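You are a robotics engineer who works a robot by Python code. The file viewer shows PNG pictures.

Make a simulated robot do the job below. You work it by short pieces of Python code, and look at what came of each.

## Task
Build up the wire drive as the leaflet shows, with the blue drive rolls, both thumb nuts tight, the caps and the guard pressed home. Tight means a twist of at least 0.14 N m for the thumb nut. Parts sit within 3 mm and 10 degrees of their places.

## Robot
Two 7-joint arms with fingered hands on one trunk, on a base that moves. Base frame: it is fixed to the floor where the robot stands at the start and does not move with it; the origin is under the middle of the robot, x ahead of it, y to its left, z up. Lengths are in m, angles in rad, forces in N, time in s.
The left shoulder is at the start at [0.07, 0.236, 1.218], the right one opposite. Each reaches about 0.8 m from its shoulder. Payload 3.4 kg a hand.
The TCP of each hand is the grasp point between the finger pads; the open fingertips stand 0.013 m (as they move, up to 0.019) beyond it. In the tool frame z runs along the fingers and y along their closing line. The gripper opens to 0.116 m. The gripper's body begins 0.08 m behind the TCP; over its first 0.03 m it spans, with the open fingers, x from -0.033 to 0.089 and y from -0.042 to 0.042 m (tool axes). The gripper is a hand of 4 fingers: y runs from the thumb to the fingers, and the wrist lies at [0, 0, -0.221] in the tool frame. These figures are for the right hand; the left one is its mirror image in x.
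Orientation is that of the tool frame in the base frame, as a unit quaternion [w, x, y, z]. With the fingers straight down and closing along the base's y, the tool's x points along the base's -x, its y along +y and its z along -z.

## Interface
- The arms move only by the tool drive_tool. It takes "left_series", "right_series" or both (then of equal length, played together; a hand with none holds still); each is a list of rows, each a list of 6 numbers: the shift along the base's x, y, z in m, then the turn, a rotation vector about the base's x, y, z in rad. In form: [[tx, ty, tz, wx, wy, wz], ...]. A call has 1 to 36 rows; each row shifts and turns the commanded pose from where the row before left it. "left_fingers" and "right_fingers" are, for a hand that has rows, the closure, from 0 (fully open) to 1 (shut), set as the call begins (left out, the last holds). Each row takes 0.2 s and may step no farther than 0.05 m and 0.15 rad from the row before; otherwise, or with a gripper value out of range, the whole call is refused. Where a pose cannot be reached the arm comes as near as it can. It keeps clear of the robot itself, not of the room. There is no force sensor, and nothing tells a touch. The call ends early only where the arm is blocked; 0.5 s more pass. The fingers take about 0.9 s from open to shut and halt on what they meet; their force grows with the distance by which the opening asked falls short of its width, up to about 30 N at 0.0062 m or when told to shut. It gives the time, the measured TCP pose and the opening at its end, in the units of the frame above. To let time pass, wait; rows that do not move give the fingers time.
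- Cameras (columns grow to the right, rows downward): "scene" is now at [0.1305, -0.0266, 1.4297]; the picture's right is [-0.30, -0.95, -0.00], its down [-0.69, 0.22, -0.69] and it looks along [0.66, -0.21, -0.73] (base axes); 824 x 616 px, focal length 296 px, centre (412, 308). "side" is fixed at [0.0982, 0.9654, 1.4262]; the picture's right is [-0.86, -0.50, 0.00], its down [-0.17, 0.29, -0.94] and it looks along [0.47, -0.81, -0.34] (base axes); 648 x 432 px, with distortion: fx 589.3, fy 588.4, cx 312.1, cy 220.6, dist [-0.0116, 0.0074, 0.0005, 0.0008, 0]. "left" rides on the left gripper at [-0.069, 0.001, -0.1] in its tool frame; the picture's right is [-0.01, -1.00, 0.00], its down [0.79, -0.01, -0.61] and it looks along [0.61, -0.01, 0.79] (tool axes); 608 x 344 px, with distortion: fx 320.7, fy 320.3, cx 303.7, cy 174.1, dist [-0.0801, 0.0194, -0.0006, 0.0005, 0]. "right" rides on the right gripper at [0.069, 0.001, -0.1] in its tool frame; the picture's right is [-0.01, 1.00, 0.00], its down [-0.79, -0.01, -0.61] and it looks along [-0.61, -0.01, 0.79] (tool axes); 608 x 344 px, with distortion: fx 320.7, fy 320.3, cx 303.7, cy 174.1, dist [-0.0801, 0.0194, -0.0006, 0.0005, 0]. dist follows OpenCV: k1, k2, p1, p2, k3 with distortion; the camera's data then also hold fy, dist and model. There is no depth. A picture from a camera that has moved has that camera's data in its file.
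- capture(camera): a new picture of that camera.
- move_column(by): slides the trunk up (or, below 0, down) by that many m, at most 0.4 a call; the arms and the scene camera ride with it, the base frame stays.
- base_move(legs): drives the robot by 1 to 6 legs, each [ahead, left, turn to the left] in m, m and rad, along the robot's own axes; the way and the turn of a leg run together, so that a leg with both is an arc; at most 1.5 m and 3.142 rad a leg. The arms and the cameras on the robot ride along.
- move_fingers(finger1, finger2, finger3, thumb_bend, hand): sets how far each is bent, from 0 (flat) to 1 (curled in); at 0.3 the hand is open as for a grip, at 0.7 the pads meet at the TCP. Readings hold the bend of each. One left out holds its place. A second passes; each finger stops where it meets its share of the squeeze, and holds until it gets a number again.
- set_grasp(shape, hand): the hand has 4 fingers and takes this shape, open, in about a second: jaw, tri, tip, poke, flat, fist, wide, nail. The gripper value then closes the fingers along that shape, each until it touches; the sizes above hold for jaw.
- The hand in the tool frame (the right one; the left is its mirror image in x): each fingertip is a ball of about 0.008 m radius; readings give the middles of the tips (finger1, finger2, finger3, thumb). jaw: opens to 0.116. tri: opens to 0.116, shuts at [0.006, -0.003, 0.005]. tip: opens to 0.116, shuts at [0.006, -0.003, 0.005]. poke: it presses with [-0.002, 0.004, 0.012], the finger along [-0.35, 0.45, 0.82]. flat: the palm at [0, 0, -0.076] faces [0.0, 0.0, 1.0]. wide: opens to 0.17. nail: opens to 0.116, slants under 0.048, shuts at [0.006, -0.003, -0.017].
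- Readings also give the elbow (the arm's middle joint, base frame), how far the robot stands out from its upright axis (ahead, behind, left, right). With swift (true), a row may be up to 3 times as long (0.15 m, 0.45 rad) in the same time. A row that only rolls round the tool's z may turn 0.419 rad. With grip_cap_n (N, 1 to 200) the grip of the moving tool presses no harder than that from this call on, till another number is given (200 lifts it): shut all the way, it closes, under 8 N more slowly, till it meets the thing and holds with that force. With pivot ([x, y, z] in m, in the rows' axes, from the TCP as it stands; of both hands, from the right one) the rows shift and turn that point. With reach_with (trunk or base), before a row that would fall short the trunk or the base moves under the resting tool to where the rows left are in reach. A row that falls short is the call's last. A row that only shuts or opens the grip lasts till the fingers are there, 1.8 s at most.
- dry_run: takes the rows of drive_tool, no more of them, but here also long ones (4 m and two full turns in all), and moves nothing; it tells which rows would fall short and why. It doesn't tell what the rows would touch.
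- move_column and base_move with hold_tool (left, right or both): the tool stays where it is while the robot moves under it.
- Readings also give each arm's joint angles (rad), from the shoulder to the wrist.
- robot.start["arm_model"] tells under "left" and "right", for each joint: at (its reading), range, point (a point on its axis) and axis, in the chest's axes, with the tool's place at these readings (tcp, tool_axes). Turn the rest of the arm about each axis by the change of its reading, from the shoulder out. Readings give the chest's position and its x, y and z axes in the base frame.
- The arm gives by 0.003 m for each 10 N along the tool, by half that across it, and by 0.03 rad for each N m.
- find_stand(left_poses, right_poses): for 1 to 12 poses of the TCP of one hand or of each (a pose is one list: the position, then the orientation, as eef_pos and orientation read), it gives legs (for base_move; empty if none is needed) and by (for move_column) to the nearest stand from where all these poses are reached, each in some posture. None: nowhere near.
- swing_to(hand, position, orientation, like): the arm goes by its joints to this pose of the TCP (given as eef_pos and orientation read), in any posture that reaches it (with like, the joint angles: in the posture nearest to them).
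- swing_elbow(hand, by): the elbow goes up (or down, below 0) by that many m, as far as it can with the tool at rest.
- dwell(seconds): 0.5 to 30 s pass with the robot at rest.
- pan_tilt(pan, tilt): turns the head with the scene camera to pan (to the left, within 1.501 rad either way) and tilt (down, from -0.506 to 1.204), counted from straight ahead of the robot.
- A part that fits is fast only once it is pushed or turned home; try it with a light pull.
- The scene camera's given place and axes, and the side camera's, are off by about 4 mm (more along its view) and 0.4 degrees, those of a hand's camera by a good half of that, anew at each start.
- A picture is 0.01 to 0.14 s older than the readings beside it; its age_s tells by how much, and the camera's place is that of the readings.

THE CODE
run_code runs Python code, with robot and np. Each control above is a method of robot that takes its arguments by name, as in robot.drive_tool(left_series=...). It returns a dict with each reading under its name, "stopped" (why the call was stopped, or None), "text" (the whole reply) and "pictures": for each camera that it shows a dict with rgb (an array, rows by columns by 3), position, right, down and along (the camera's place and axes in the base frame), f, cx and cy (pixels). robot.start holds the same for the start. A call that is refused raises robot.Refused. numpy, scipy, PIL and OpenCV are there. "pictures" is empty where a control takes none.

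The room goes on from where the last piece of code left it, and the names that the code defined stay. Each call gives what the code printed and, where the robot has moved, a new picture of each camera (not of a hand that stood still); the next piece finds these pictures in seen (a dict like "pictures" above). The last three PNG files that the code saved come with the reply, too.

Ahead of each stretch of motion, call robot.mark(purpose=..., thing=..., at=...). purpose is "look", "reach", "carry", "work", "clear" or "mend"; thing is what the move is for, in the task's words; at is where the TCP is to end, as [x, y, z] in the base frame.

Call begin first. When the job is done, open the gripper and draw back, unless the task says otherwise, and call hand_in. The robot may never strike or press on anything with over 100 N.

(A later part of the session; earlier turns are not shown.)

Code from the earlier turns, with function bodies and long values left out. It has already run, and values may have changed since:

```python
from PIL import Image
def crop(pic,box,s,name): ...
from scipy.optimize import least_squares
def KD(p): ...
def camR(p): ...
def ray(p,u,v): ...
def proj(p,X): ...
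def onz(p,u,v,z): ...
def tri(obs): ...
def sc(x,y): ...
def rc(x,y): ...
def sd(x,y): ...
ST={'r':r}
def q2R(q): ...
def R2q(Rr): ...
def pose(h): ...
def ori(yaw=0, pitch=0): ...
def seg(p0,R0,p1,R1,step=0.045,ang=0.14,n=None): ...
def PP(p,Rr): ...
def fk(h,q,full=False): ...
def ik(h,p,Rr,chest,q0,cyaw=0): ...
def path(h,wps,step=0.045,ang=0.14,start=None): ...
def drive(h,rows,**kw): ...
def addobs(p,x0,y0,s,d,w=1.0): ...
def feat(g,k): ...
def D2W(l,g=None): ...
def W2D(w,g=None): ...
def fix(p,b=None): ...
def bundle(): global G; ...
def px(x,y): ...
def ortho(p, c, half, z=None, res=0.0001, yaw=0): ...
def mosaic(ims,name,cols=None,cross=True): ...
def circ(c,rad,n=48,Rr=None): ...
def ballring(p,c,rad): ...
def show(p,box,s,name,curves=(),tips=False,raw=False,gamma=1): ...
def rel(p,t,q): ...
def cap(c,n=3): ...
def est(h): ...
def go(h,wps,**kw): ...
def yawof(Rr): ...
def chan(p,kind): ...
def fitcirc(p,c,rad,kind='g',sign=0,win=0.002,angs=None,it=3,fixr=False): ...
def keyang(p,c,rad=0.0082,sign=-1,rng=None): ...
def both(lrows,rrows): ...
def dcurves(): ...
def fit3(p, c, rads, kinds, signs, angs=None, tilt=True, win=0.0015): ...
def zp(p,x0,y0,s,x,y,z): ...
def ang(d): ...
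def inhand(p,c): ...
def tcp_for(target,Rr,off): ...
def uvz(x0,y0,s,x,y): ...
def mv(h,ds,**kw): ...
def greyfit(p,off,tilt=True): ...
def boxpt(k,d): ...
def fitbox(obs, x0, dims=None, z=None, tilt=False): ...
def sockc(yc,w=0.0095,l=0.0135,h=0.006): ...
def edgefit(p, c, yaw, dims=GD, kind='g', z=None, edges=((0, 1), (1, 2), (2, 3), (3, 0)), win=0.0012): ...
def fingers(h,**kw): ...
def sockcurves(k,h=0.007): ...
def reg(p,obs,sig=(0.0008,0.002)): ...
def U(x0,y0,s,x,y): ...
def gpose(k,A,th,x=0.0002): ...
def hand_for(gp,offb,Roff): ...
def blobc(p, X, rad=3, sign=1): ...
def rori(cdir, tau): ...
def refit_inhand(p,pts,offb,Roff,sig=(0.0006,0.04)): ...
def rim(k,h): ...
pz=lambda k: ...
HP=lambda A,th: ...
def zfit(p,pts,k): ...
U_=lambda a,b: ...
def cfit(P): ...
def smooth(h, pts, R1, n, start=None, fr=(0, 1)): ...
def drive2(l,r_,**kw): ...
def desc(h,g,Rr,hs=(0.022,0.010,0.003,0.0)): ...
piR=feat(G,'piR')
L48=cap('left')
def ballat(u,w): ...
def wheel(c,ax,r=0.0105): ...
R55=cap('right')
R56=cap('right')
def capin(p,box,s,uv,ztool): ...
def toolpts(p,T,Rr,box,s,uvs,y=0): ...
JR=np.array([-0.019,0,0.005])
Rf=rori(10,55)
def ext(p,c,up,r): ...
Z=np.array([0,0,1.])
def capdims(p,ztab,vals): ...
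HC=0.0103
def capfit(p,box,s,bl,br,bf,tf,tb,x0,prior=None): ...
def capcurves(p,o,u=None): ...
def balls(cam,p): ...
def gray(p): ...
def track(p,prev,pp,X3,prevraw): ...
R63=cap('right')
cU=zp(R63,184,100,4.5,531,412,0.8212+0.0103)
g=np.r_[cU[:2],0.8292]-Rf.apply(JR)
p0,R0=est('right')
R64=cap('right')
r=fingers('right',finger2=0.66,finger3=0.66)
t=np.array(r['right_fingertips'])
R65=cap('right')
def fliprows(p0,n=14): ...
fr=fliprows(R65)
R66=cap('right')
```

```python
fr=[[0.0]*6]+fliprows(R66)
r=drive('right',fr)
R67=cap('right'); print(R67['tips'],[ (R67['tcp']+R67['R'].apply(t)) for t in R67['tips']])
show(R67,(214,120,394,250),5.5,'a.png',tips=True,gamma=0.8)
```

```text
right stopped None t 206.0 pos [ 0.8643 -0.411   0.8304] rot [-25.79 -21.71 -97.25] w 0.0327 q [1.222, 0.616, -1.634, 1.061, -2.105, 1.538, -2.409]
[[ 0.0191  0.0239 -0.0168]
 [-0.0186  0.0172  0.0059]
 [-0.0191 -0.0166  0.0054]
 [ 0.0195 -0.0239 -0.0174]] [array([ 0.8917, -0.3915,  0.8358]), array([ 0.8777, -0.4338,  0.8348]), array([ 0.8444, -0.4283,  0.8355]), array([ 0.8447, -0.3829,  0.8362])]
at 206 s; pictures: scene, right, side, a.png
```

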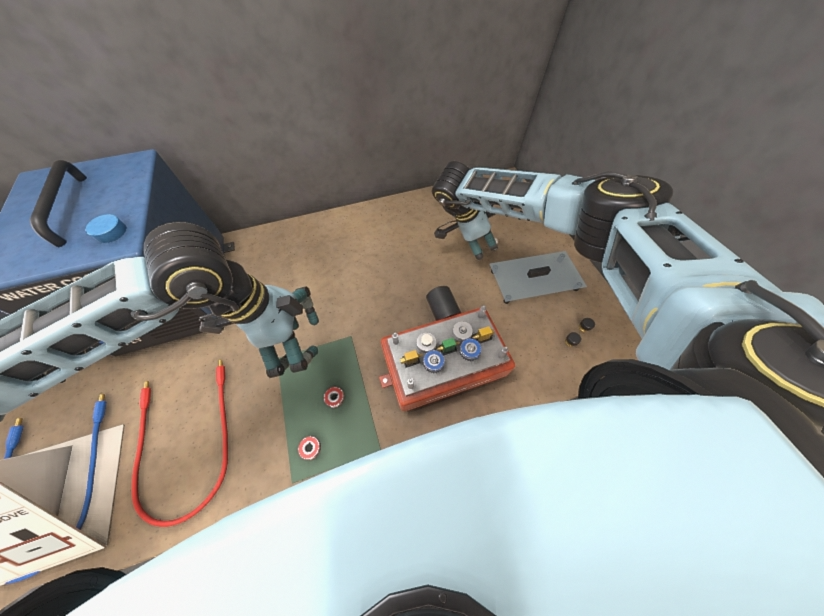

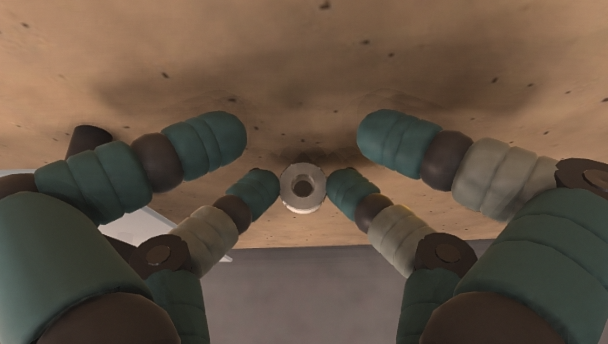

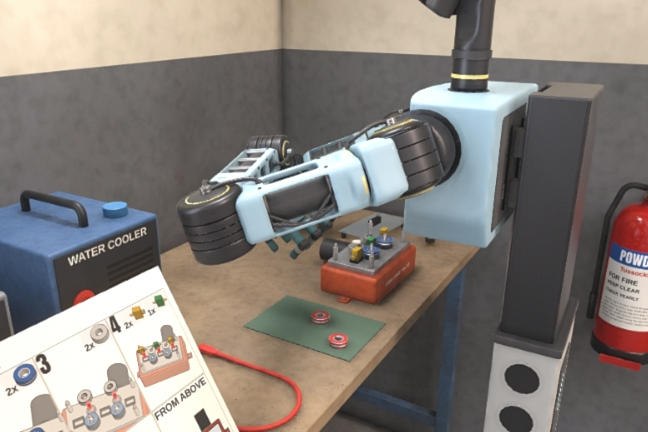

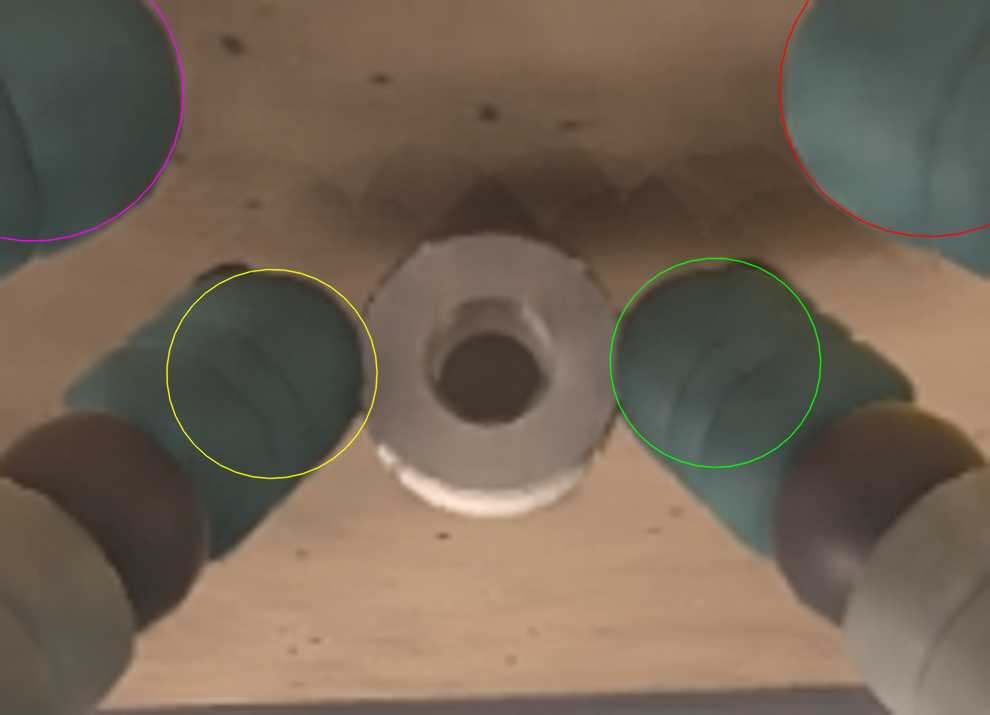

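```python
uu=np.array([np.cos(np.radians(80)),np.sin(np.radians(80)),0])
r=mv('right',[list(uu*0.0004+[0,0,-0.002]),list(uu*0.0004+[0,0,-0.0012])])
r=fingers('right',finger2=0.59,finger3=0.59)
R68=cap('right'); print([ (R68['tcp']+R68['R'].apply(t)) for t in R68['tips']])
show(R68,(214,120,394,250),5.5,'a.png',tips=True,gamma=0.8)
```

```text
right stopped None t 207.3 pos [ 0.8629 -0.4127  0.8266] rot [-25.79 -21.71 -97.25] w 0.0327 q [1.216, 0.613, -1.635, 1.052, -2.105, 1.529, -2.409]
right t 208.7 None bend [0.63, 0.6, 0.6, 0.48] [[0.0191, 0.0239, -0.0168], [-0.0195, 0.0225, 0.0054], [-0.0187, -0.0237, 0.0052], [0.0195, -0.0239, -0.0174]] [0.8629, -0.413, 0.8266]
[array([ 0.8912, -0.3925,  0.8318]), array([ 0.8823, -0.4361,  0.8316]), array([ 0.8369, -0.4275,  0.8314]), array([ 0.8442, -0.3837,  0.8322])]
at 209 s; pictures: scene, right, side, a.png
```

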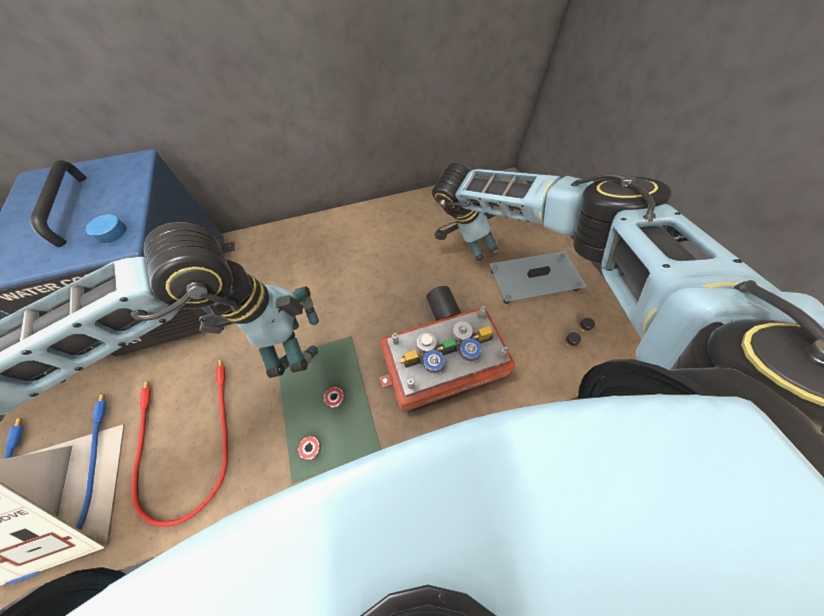

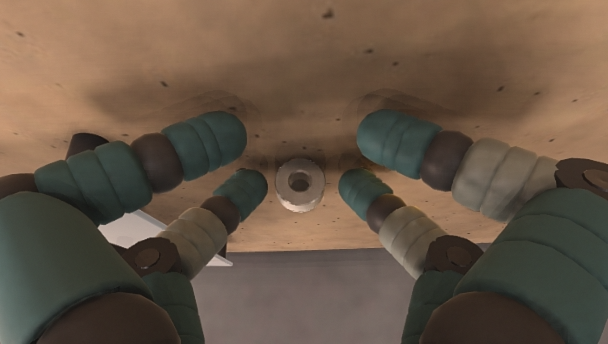

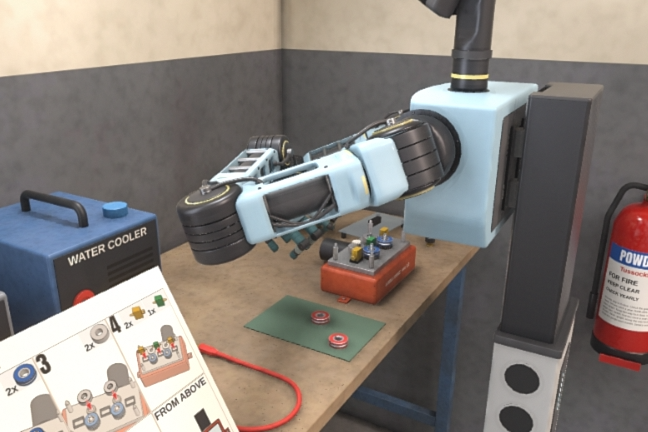

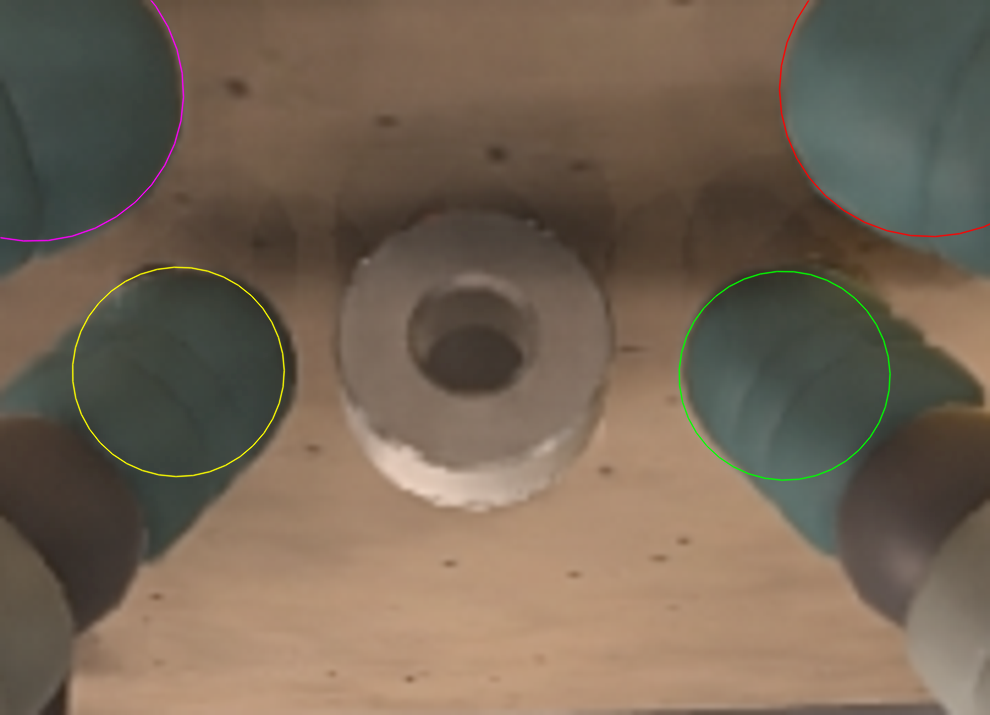

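```python
R69=cap('right')
f=fix(R69); o=np.array(f['position']); X=zp(R69,214,120,5.5,473,338,0.8316); d=(X-o)/np.linalg.norm(X-o)
dep=0.0208*320.7/(275/5.5); Xs=o+d*dep/(d@np.array(f['along'])); print(X,Xs)
show(R69,(214,120,394,250),5.5,'b.png',gamma=0.8)
Fo=0.3*X+0.7*Xs
Pv=np.r_[Fo[:2],0.8212]; vv=np.array([uu[1],-uu[0],0])
Ru=rori(80,0); B3=np.array([-0.019,-0.0235,0.005])
pin=R69['tcp']+R69['R'].apply(JR); print('pinch u,v,w',(pin-Pv)@uu,(pin-Pv)@vv,pin[2]-Pv[2])
def W(u,v,w): return Pv+uu*u/1000+vv*v/1000+[0,0,w/1000]
v0=(pin-Pv)@vv*1000
P=[(R69['tcp'],R69['R'])]
for (u,v,w,t) in [(-8,v0,13,-24),(-15,v0-0.5,15,-17),(-21.5,v0+1,16.5,-10),(-22.5,10,16.5,-4),(-22,19,16.5,0),(-21.5,23.5,16.5,0)]:
    Rr=rori(80,t); P.append((W(u,v,w)-Rr.apply(JR),Rr))
rows=[list(map(float,np.r_[b[0]-a[0],(b[1]*a[1].inv()).as_rotvec()])) for a,b in zip(P[:-1],P[1:])]
r=drive('right',rows)
R70=cap('right')
print([((R70['tcp']+R70['R'].apply(t)-Pv)@uu,(R70['tcp']+R70['R'].apply(t)-Pv)@vv,(R70['tcp']+R70['R'].apply(t)-Pv)[2]) for t in R70['tips'][1:3]])
show(R70,(174,100,374,250),5,'a.png',tips=True,gamma=0.8,curves=[wheel(W(0,0,10.4),uu,0.0104),wheel(W(-10.3,0,10.4),uu,0.0095)])
```

```text
[ 0.8603 -0.4242  0.8316] [ 0.8593 -0.4297  0.8294]
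pinch u,v,w -0.003473057724449873 0.0012255446962626416 0.010527721303249304
right stopped None t 210.5 pos [ 0.8809 -0.4343  0.8429] rot [  0.    -0.26 -99.98] w 0.0327 q [1.176, 0.824, -1.405, 0.995, -1.731, 1.316, -2.794]
[(np.float64(-0.022326500552657752), np.float64(0.04657462687054095), np.float64(0.016853300847539443)), (np.float64(-0.0229076695873865), np.float64(-0.000726678266094847), np.float64(0.017095736249135185))]
at 211 s; pictures: scene, right, side, b.png, a.png
```

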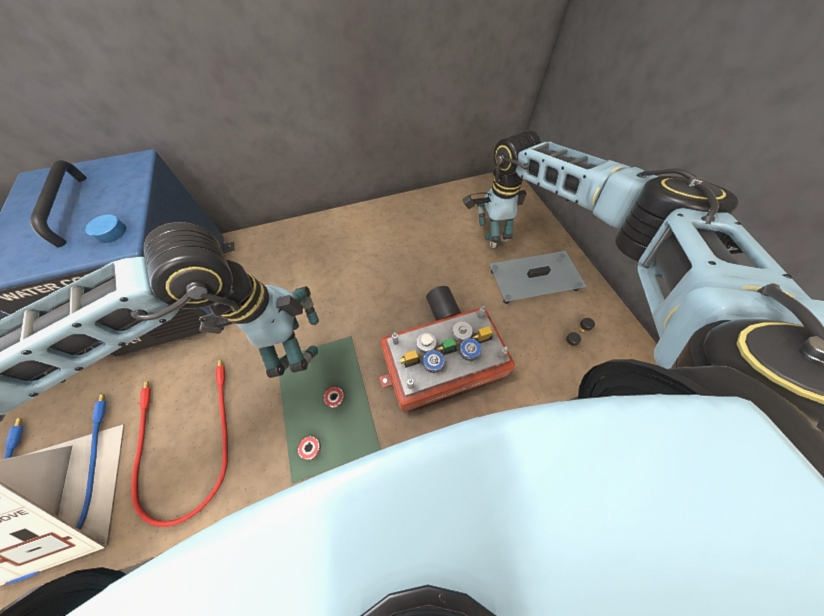

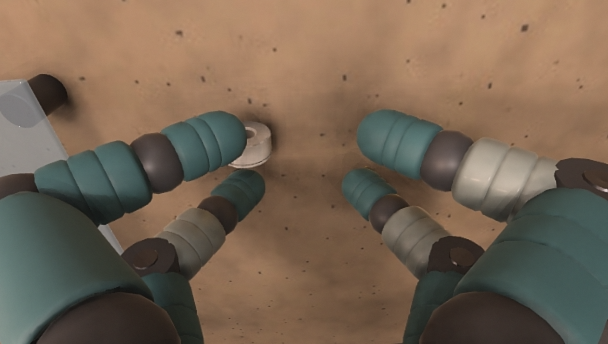

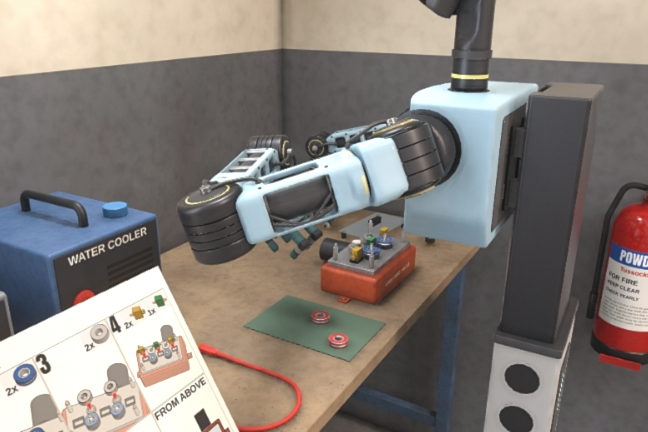

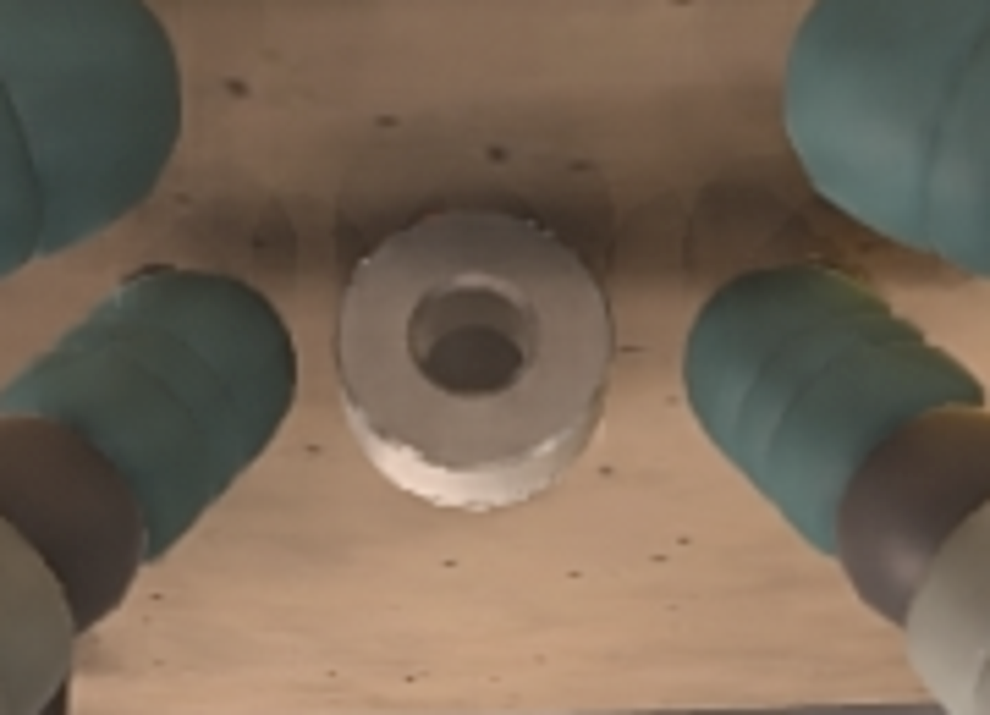

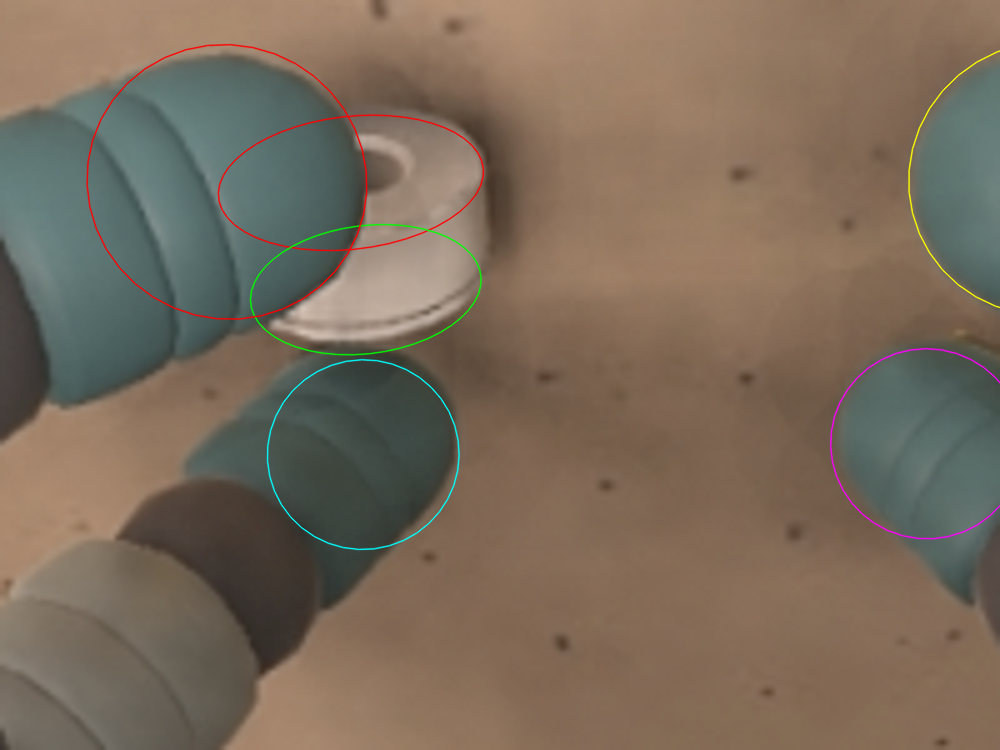

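```python
st=[(3.5,1.0,-0.2),(2.2,0.2,0),(3.2,0,1.9),(3.2,0,1.6),(3.4,0,1.2),(3.4,0,0.7)]
r=mv('right',[list(uu*u/1000+vv*v/1000+[0,0,w/1000]) for u,v,w in st])
R71=cap('right'); S71=cap('scene')
show(R71,(174,70,374,250),5,'a.png',tips=True,gamma=0.8)
show(S71,(465,220,515,270),14,'b.png')
```

```text
right stopped None t 212.2 pos [ 0.8863 -0.417   0.848 ] rot [  0.    -0.26 -99.98] w 0.0327 q [1.19, 0.798, -1.407, 1.009, -1.742, 1.332, -2.752]
at 212 s; pictures: scene, right, side, a.png, b.png
```

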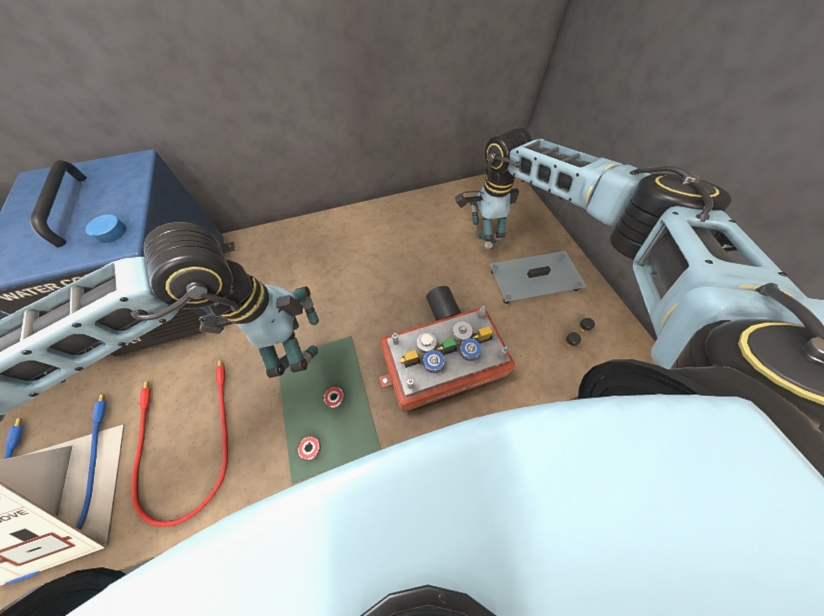

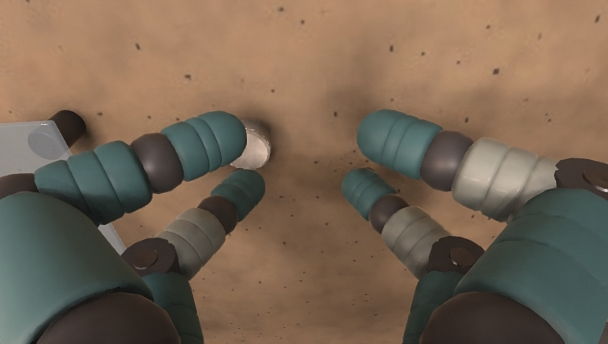

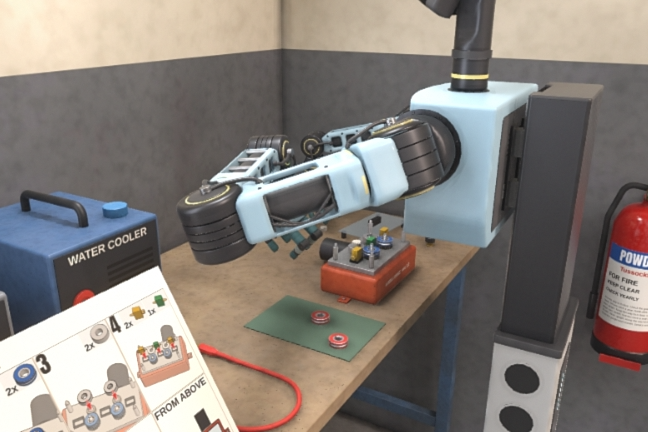

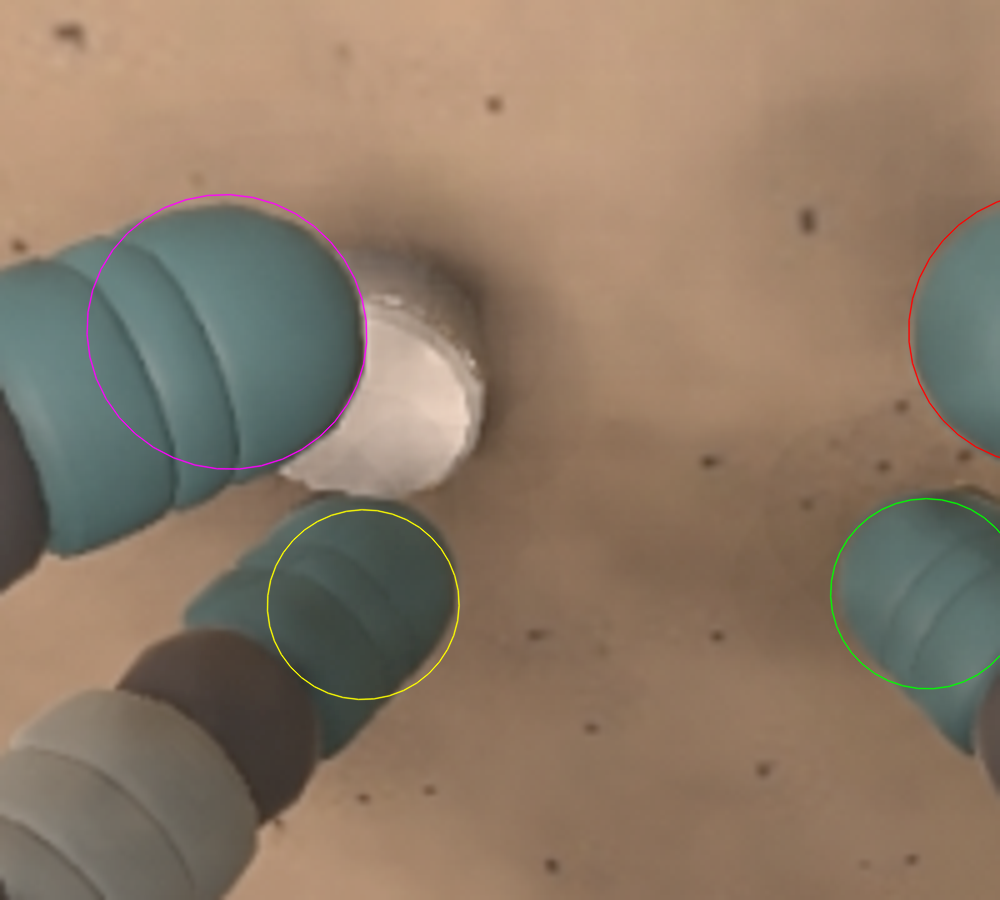

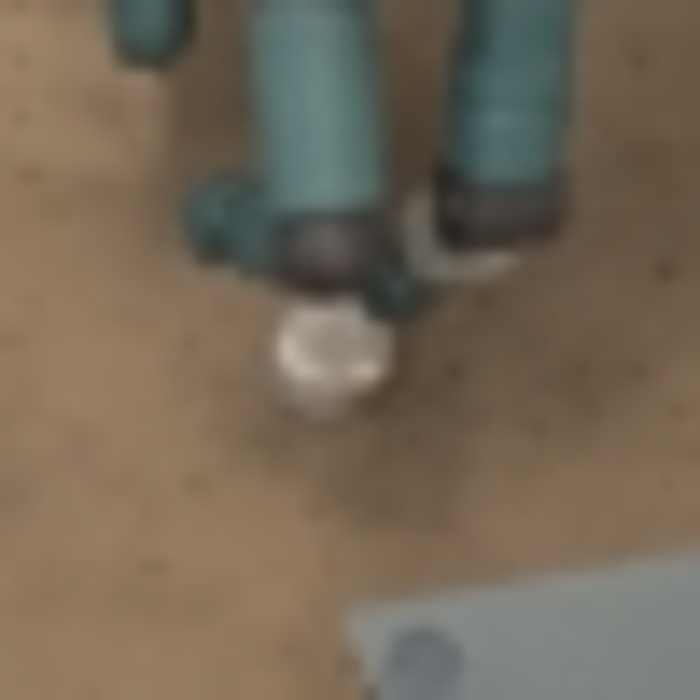

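```python
cR=zp(R71,174,70,5,358,405,0.8212+HC); print(cR)
NB=np.array([-0.019,0,-0.017])
g=np.r_[cR[:2],cR[2]+0.0056]-Ru.apply(NB)
p0,R0=est('right'); print(g-p0)
robot.mark(purpose='reach',thing='white cap (right)',at=list(map(float,g)))
rows=path('right',[(np.r_[g[:2],p0[2]+0.001],Ru,0.011),(g+[0,0,0.014],Ru,0.007),(g+[0,0,0.002],Ru,0.006)],start=(p0,R0)); print(len(rows))
r=drive('right',rows,right_fingers=0.74,grip_cap_n=12)
R72=cap('right'); print(R72['tips'],r['right_shape'])
show(R72,(244,160,364,270),8,'a.png',tips=True,gamma=0.8)
```

```text
[ 0.8616 -0.4202  0.8315]
[-0.0221  0.0152 -0.028 ]
9
right stopped None t 214.3 pos [ 0.8642 -0.4016  0.8227] rot [  -0.39    0.13 -100.07] w 0.0303 q [1.131, 0.84, -1.424, 1.131, -1.759, 1.285, -2.665]
[[ 0.019   0.0242 -0.0175]
 [-0.0191  0.0226 -0.0179]
 [-0.0193 -0.0228 -0.0185]
 [ 0.0191 -0.0231 -0.0174]] nail
at 214 s; pictures: scene, right, side, a.png
```

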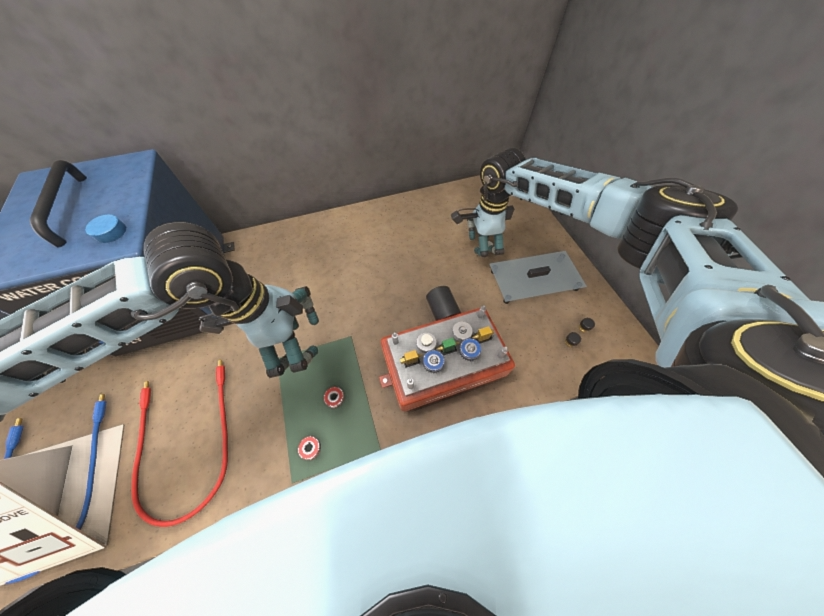

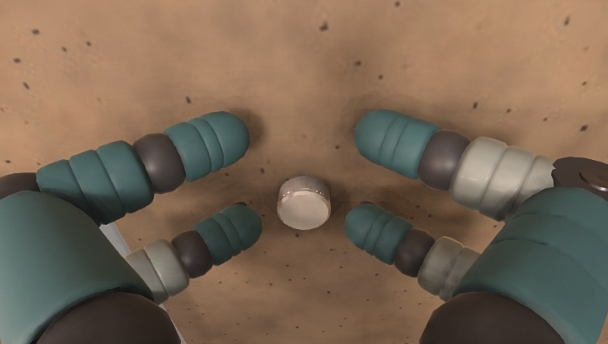

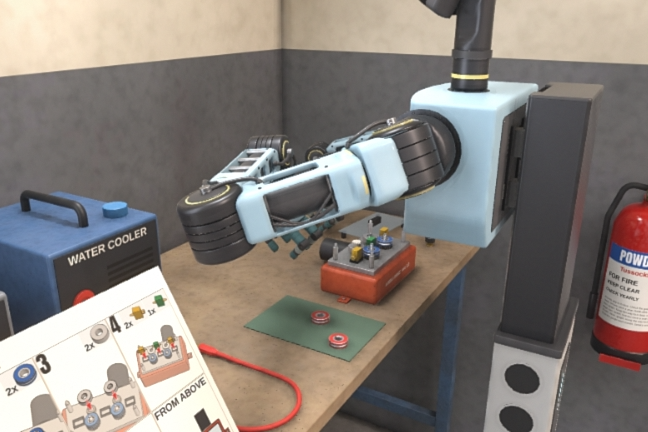

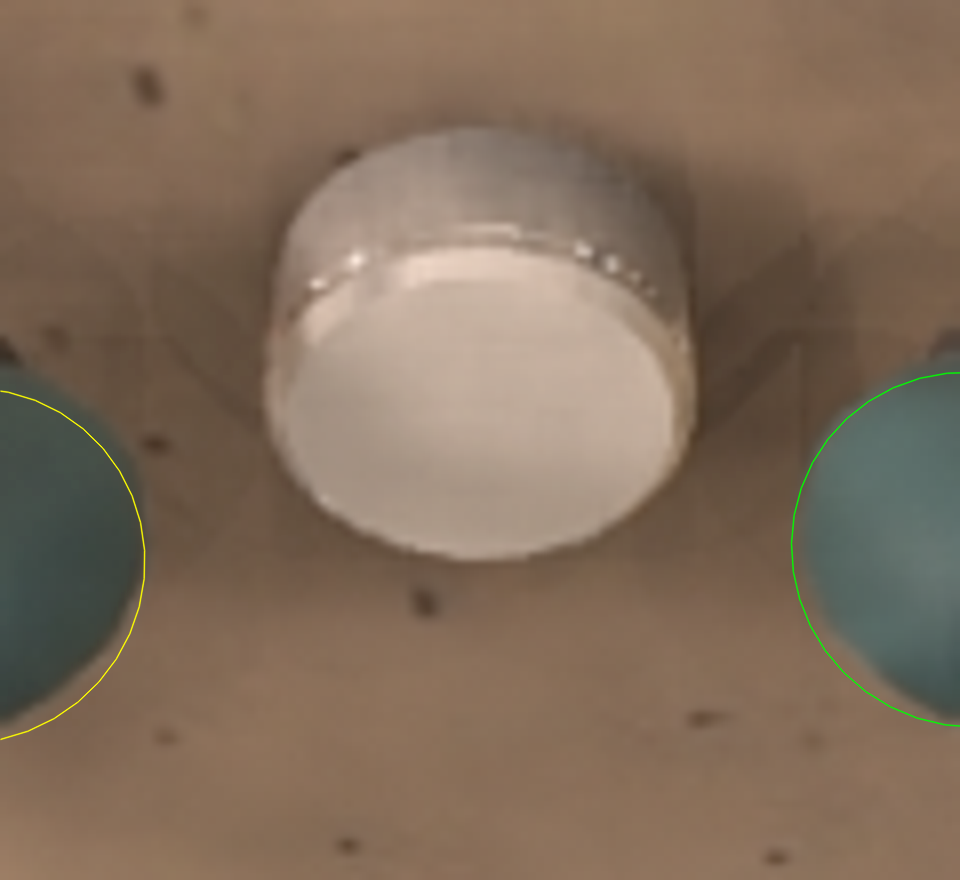

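```python
def capsize(p,box,s,tl,tr,tf,tb,bf,sl=None,sr=None):
    Ux=lambda v:box[0]+v/s-.5; Uy=lambda v:box[1]+v/s-.5
    def f(x):
        a=ext(p,x,Z,0.0095); b=ext(p,x-Z*HC,Z,0.0104); c=ext(p,x-Z*0.0013,Z,0.0104)
        res=[a[0]-Ux(tl),a[1]-Ux(tr),a[2]-Uy(tf),a[3]-Uy(tb),b[2]-Uy(bf)]
        if sl: res+=[c[0]-Ux(sl),c[1]-Ux(sr)]
        return np.array(res)
    x0=zp(p,box[0],box[1],s,(tl+tr)/2,(tf+tb)/2,0.8315); s_=least_squares(f,x0,x_scale=0.001)
    print(s_.x,'in hand',inhand(p,s_.x)*1000,np.round(s_.fun,2)); return s_.x
c72=capsize(R72,(244,160),8,285,673,278,560,127,267,695)
c72b=capsize(R72,(244,160),8,285,673,278,560,127)
capsize(R55,(204,140),5,367,627,344,548,252)
capsize(R56,(204,140),5,367,628,353,556,262)
capsize(L48,(204,140),5,372,624,343,527,247,362,636)
print(inhand(R72,zp(R72,244,160,8,479,419,0.8311))*1000)
# ball middles in the picture against the readings
for t in R72['tips'][1:3]: print((proj(fix(R72),R72['tcp']+R72['R'].apply(t))[0]+0.5-[244,160])*8)
show(R72,(204,150,404,290),5,'a.png',curves=[ballring(fix(R72),R72['tcp']+R72['R'].apply([-0.019,y,-0.017]),0.008) for y in(-0.023,0.023)],gamma=0.7)
```

```text
[ 0.8614 -0.4214  0.8314] in hand [-20.4471   0.4046  -8.4165] [-0.12  0.34  0.09 -0.08 -0.02  0.06 -0.28]
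[ 0.8613 -0.4217  0.831 ] in hand [-20.7302   0.359   -8.1005] [-0.14  0.14  0.1  -0.18  0.06]
[ 0.8908 -0.5044  0.831 ] in hand [-19.3721   0.2167 -18.2032] [-0.21  0.21  0.11 -0.24  0.12]
[ 0.8906 -0.5039  0.8307] in hand [-19.9936   0.2489 -18.509 ] [-0.08  0.08  0.22 -0.15 -0.09]
[0.8818 0.1328 0.8325] in hand [ 19.2707  -1.0627 -17.8276] [ 0.05  0.15  0.14 -0.11 -0.04 -0.11 -0.09]
[-20.2356   0.3674  -8.1613]
[967.9899 548.1537]
[-31.6655 564.2581]
at 214 s; pictures: a.png
```

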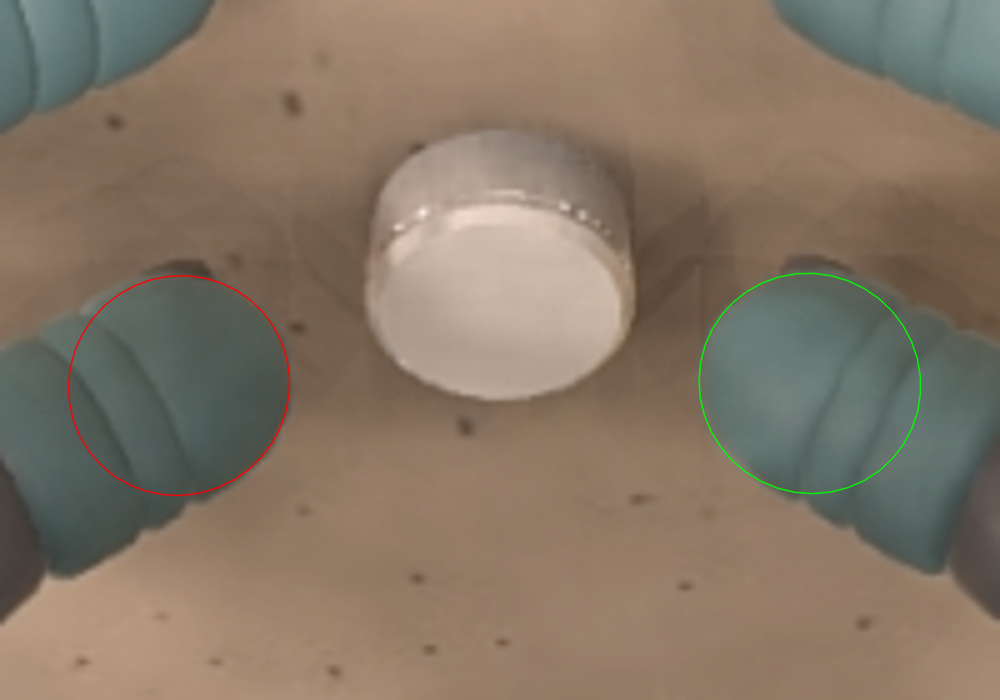

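```python
d=R72['R'].apply([-0.0016,0.0004,0.0033])
r=mv('right',[list(d)])
R73=cap('right')
a=show(R73,(244,160,364,270),5,None,gamma=0.8)
r=mv('right',[[0,0,0]],right_fingers=1.0,grip_cap_n=5); print(r['right_fingertips'])
R74=cap('right')
b=show(R74,(244,160,364,270),5,None,gamma=0.8)
r=mv('right',[[0,0,0.003],[0,0,0.003]]); print(r['right_fingertips'])
R75=cap('right')
c=show(R75,(244,160,364,270),5,None,gamma=0.8)
Image.fromarray(np.hstack([a,b,c])).save('a.png')
```

```text
right stopped None t 214.9 pos [ 0.8638 -0.4021  0.8181] rot [ -0.39   0.13 -99.98] w 0.0303 q [1.126, 0.836, -1.424, 1.121, -1.759, 1.278, -2.672]
right stopped None t 216.8 pos [ 0.864  -0.4024  0.819 ] rot [  -0.39    0.13 -100.07] w 0.0027 q [1.126, 0.836, -1.424, 1.122, -1.761, 1.278, -2.67]
[[0.0189, 0.0072, -0.0175], [-0.0195, 0.0129, -0.0164], [-0.0186, -0.0138, -0.0172], [0.0192, -0.0059, -0.0191]]
right stopped None t 217.6 pos [ 0.8633 -0.4036  0.8242] rot [  -0.39    0.13 -100.07] w 0.0027 q [1.133, 0.845, -1.422, 1.134, -1.759, 1.288, -2.667]
[[0.0189, 0.0072, -0.0175], [-0.0195, 0.0129, -0.0164], [-0.0186, -0.0138, -0.0172], [0.0192, -0.0059, -0.0191]]
at 218 s; pictures: scene, right, side, a.png
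```

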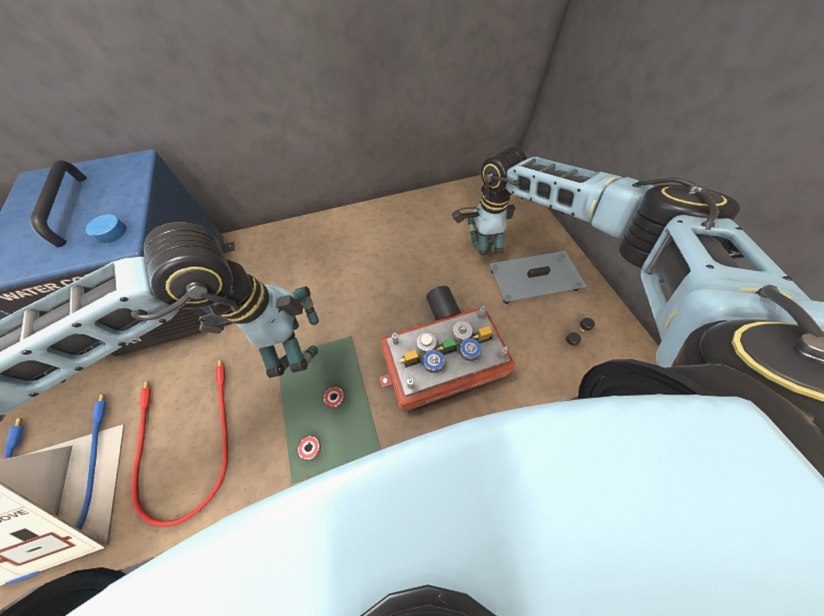

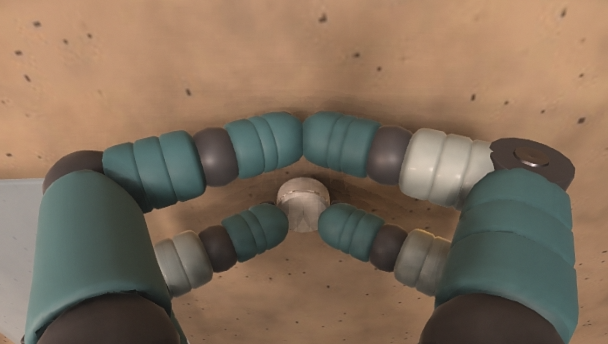

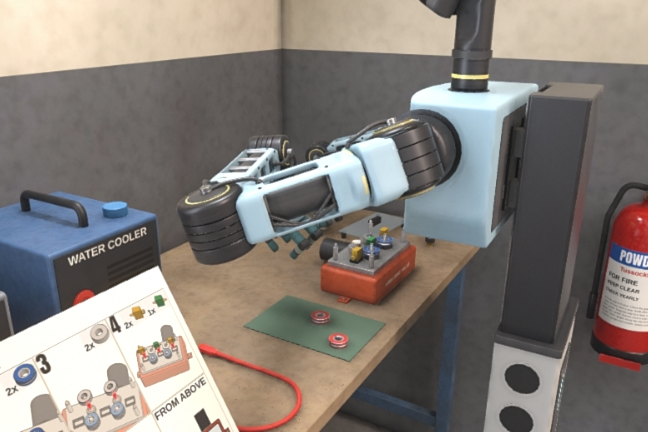

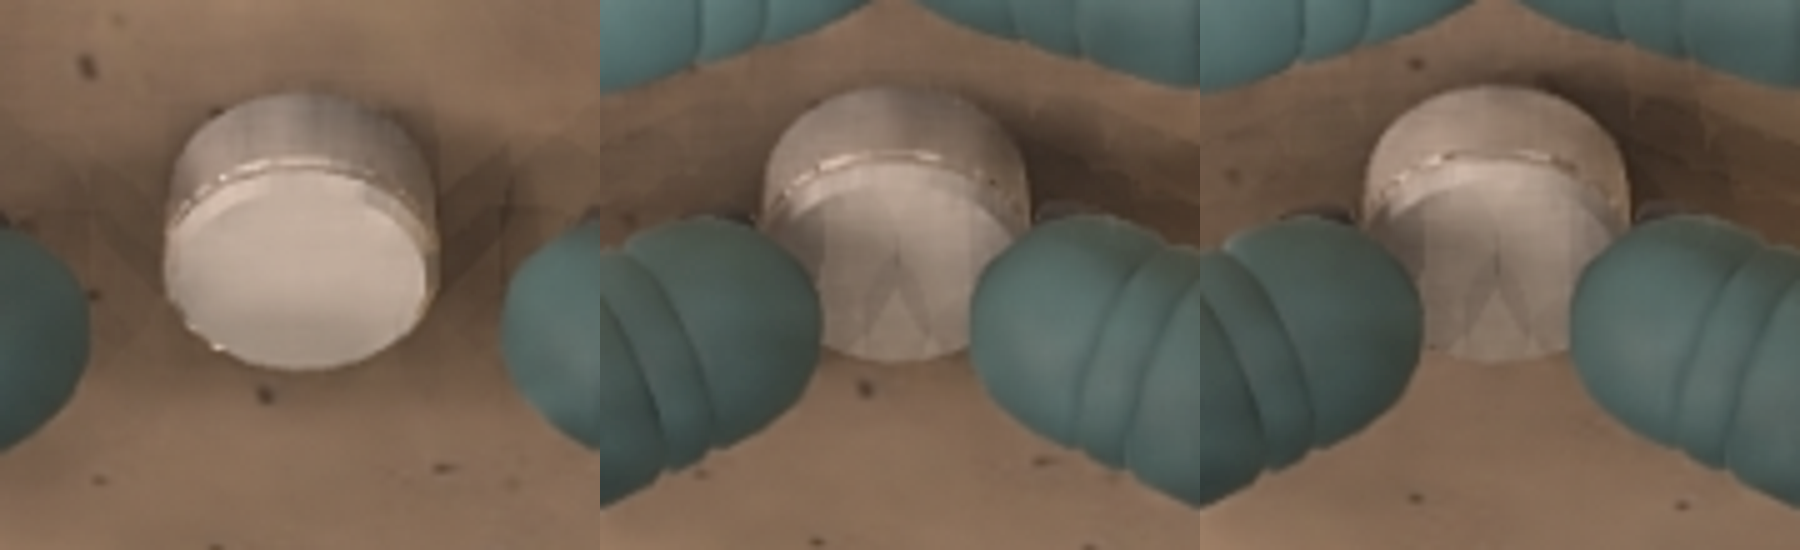

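```python
c73=capsize(R73,(244,160),5,168,426,190,370,93,165,439)
offR=inhand(R73,c73)+[0,0,0.0009]; print(offR)
RpR=rori(-1,0)
hovR=np.r_[piR[:2],0.9224+HC+0.016]-RpR.apply(offR); print(hovR)
rR,QR=smooth('right',[(0.852,-0.39,0.865),(0.78,-0.315,0.935),(0.70,-0.255,0.95),hovR],RpR,18,fr=(0.05,0.9))
print(QR)
print(robot.dry_run(right_series=rR)['text'][:200])
robot.mark(purpose='carry',thing='white cap (right)',at=list(map(float,hovR-[0,0,0.023])))
r=drive('right',rR)
R76=cap('right'); L76=cap('left')
c=R76['tcp']+R76['R'].apply(offR)
cur=[circ(c,0.0095),circ(c-Z*HC,0.0104)]+[np.array([feat(G,k)]) for k in('shR','piR','poFL','poNR','poFR')]+[circ(np.r_[feat(G,k)[:2],0.8944],0.0055) for k in('poFL','poFR')]
show(R76,(0,0,608,344),2,'b.png',curves=cur,gamma=0.8)
show(R76,(244,140,364,270),8,'a.png',curves=cur,gamma=0.8)
show(L76,(245,245,345,335),10,'c.png',curves=cur[:7],gamma=0.9)
```

```text
[ 0.8614 -0.4199  0.8314] in hand [-18.4331   0.3867 -12.5251] [ 0.9   0.07  0.15  0.16 -0.32 -0.65 -0.33]
[-0.0184  0.0004 -0.0116]
[ 0.6455 -0.2264  0.9371]
right max step 0.02439837099766468 0.11567919303899836
[[ 0.8647 -0.4029  0.8245]
 [ 0.8618 -0.4001  0.8352]
 [ 0.8581 -0.3964  0.8479]
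 [ 0.8533 -0.3914  0.8619]
 [ 0.8466 -0.3842  0.8762]
 [ 0.8378 -0.3744  0.8901]
 [ 0.8267 -0.3623  0.9032]
 [ 0.8135 -0.3482  0.915 ]
 [ 0.7985 -0.3327  0.9253]
 [ 0.7821 -0.3169  0.934 ]
 [ 0.7649 -0.3016  0.9412]
 [ 0.7473 -0.2873  0.9465]
 [ 0.7297 -0.2743  0.9497]
 [ 0.7125 -0.2627  0.9507]
 [ 0.6962 -0.2528  0.9496]
 [ 0.681  -0.2444  0.9468]
 [ 0.6673 -0.2373  0.9434]
 [ 0.6555 -0.2313  0.9401]
 [ 0.6455 -0.2264  0.9371]]
every row is in reach
right fingertips at the last pose, as now bent (base frame): [[0.664, -0.233, 0.956], [0.626, -0.239, 0.955], [0.626, -0.213, 0.955], [0.664, -0.22, 0.957]]
right stopped None t 221.7 pos [ 0.6442 -0.2255  0.9373] rot [ -0.     0.18 178.97] w 0.0026 q [1.11, 1.108, -1.344, 2.405, -1.847, 1.595, -0.279]
at 222 s; pictures: scene, right, side, b.png, a.png, c.png
```

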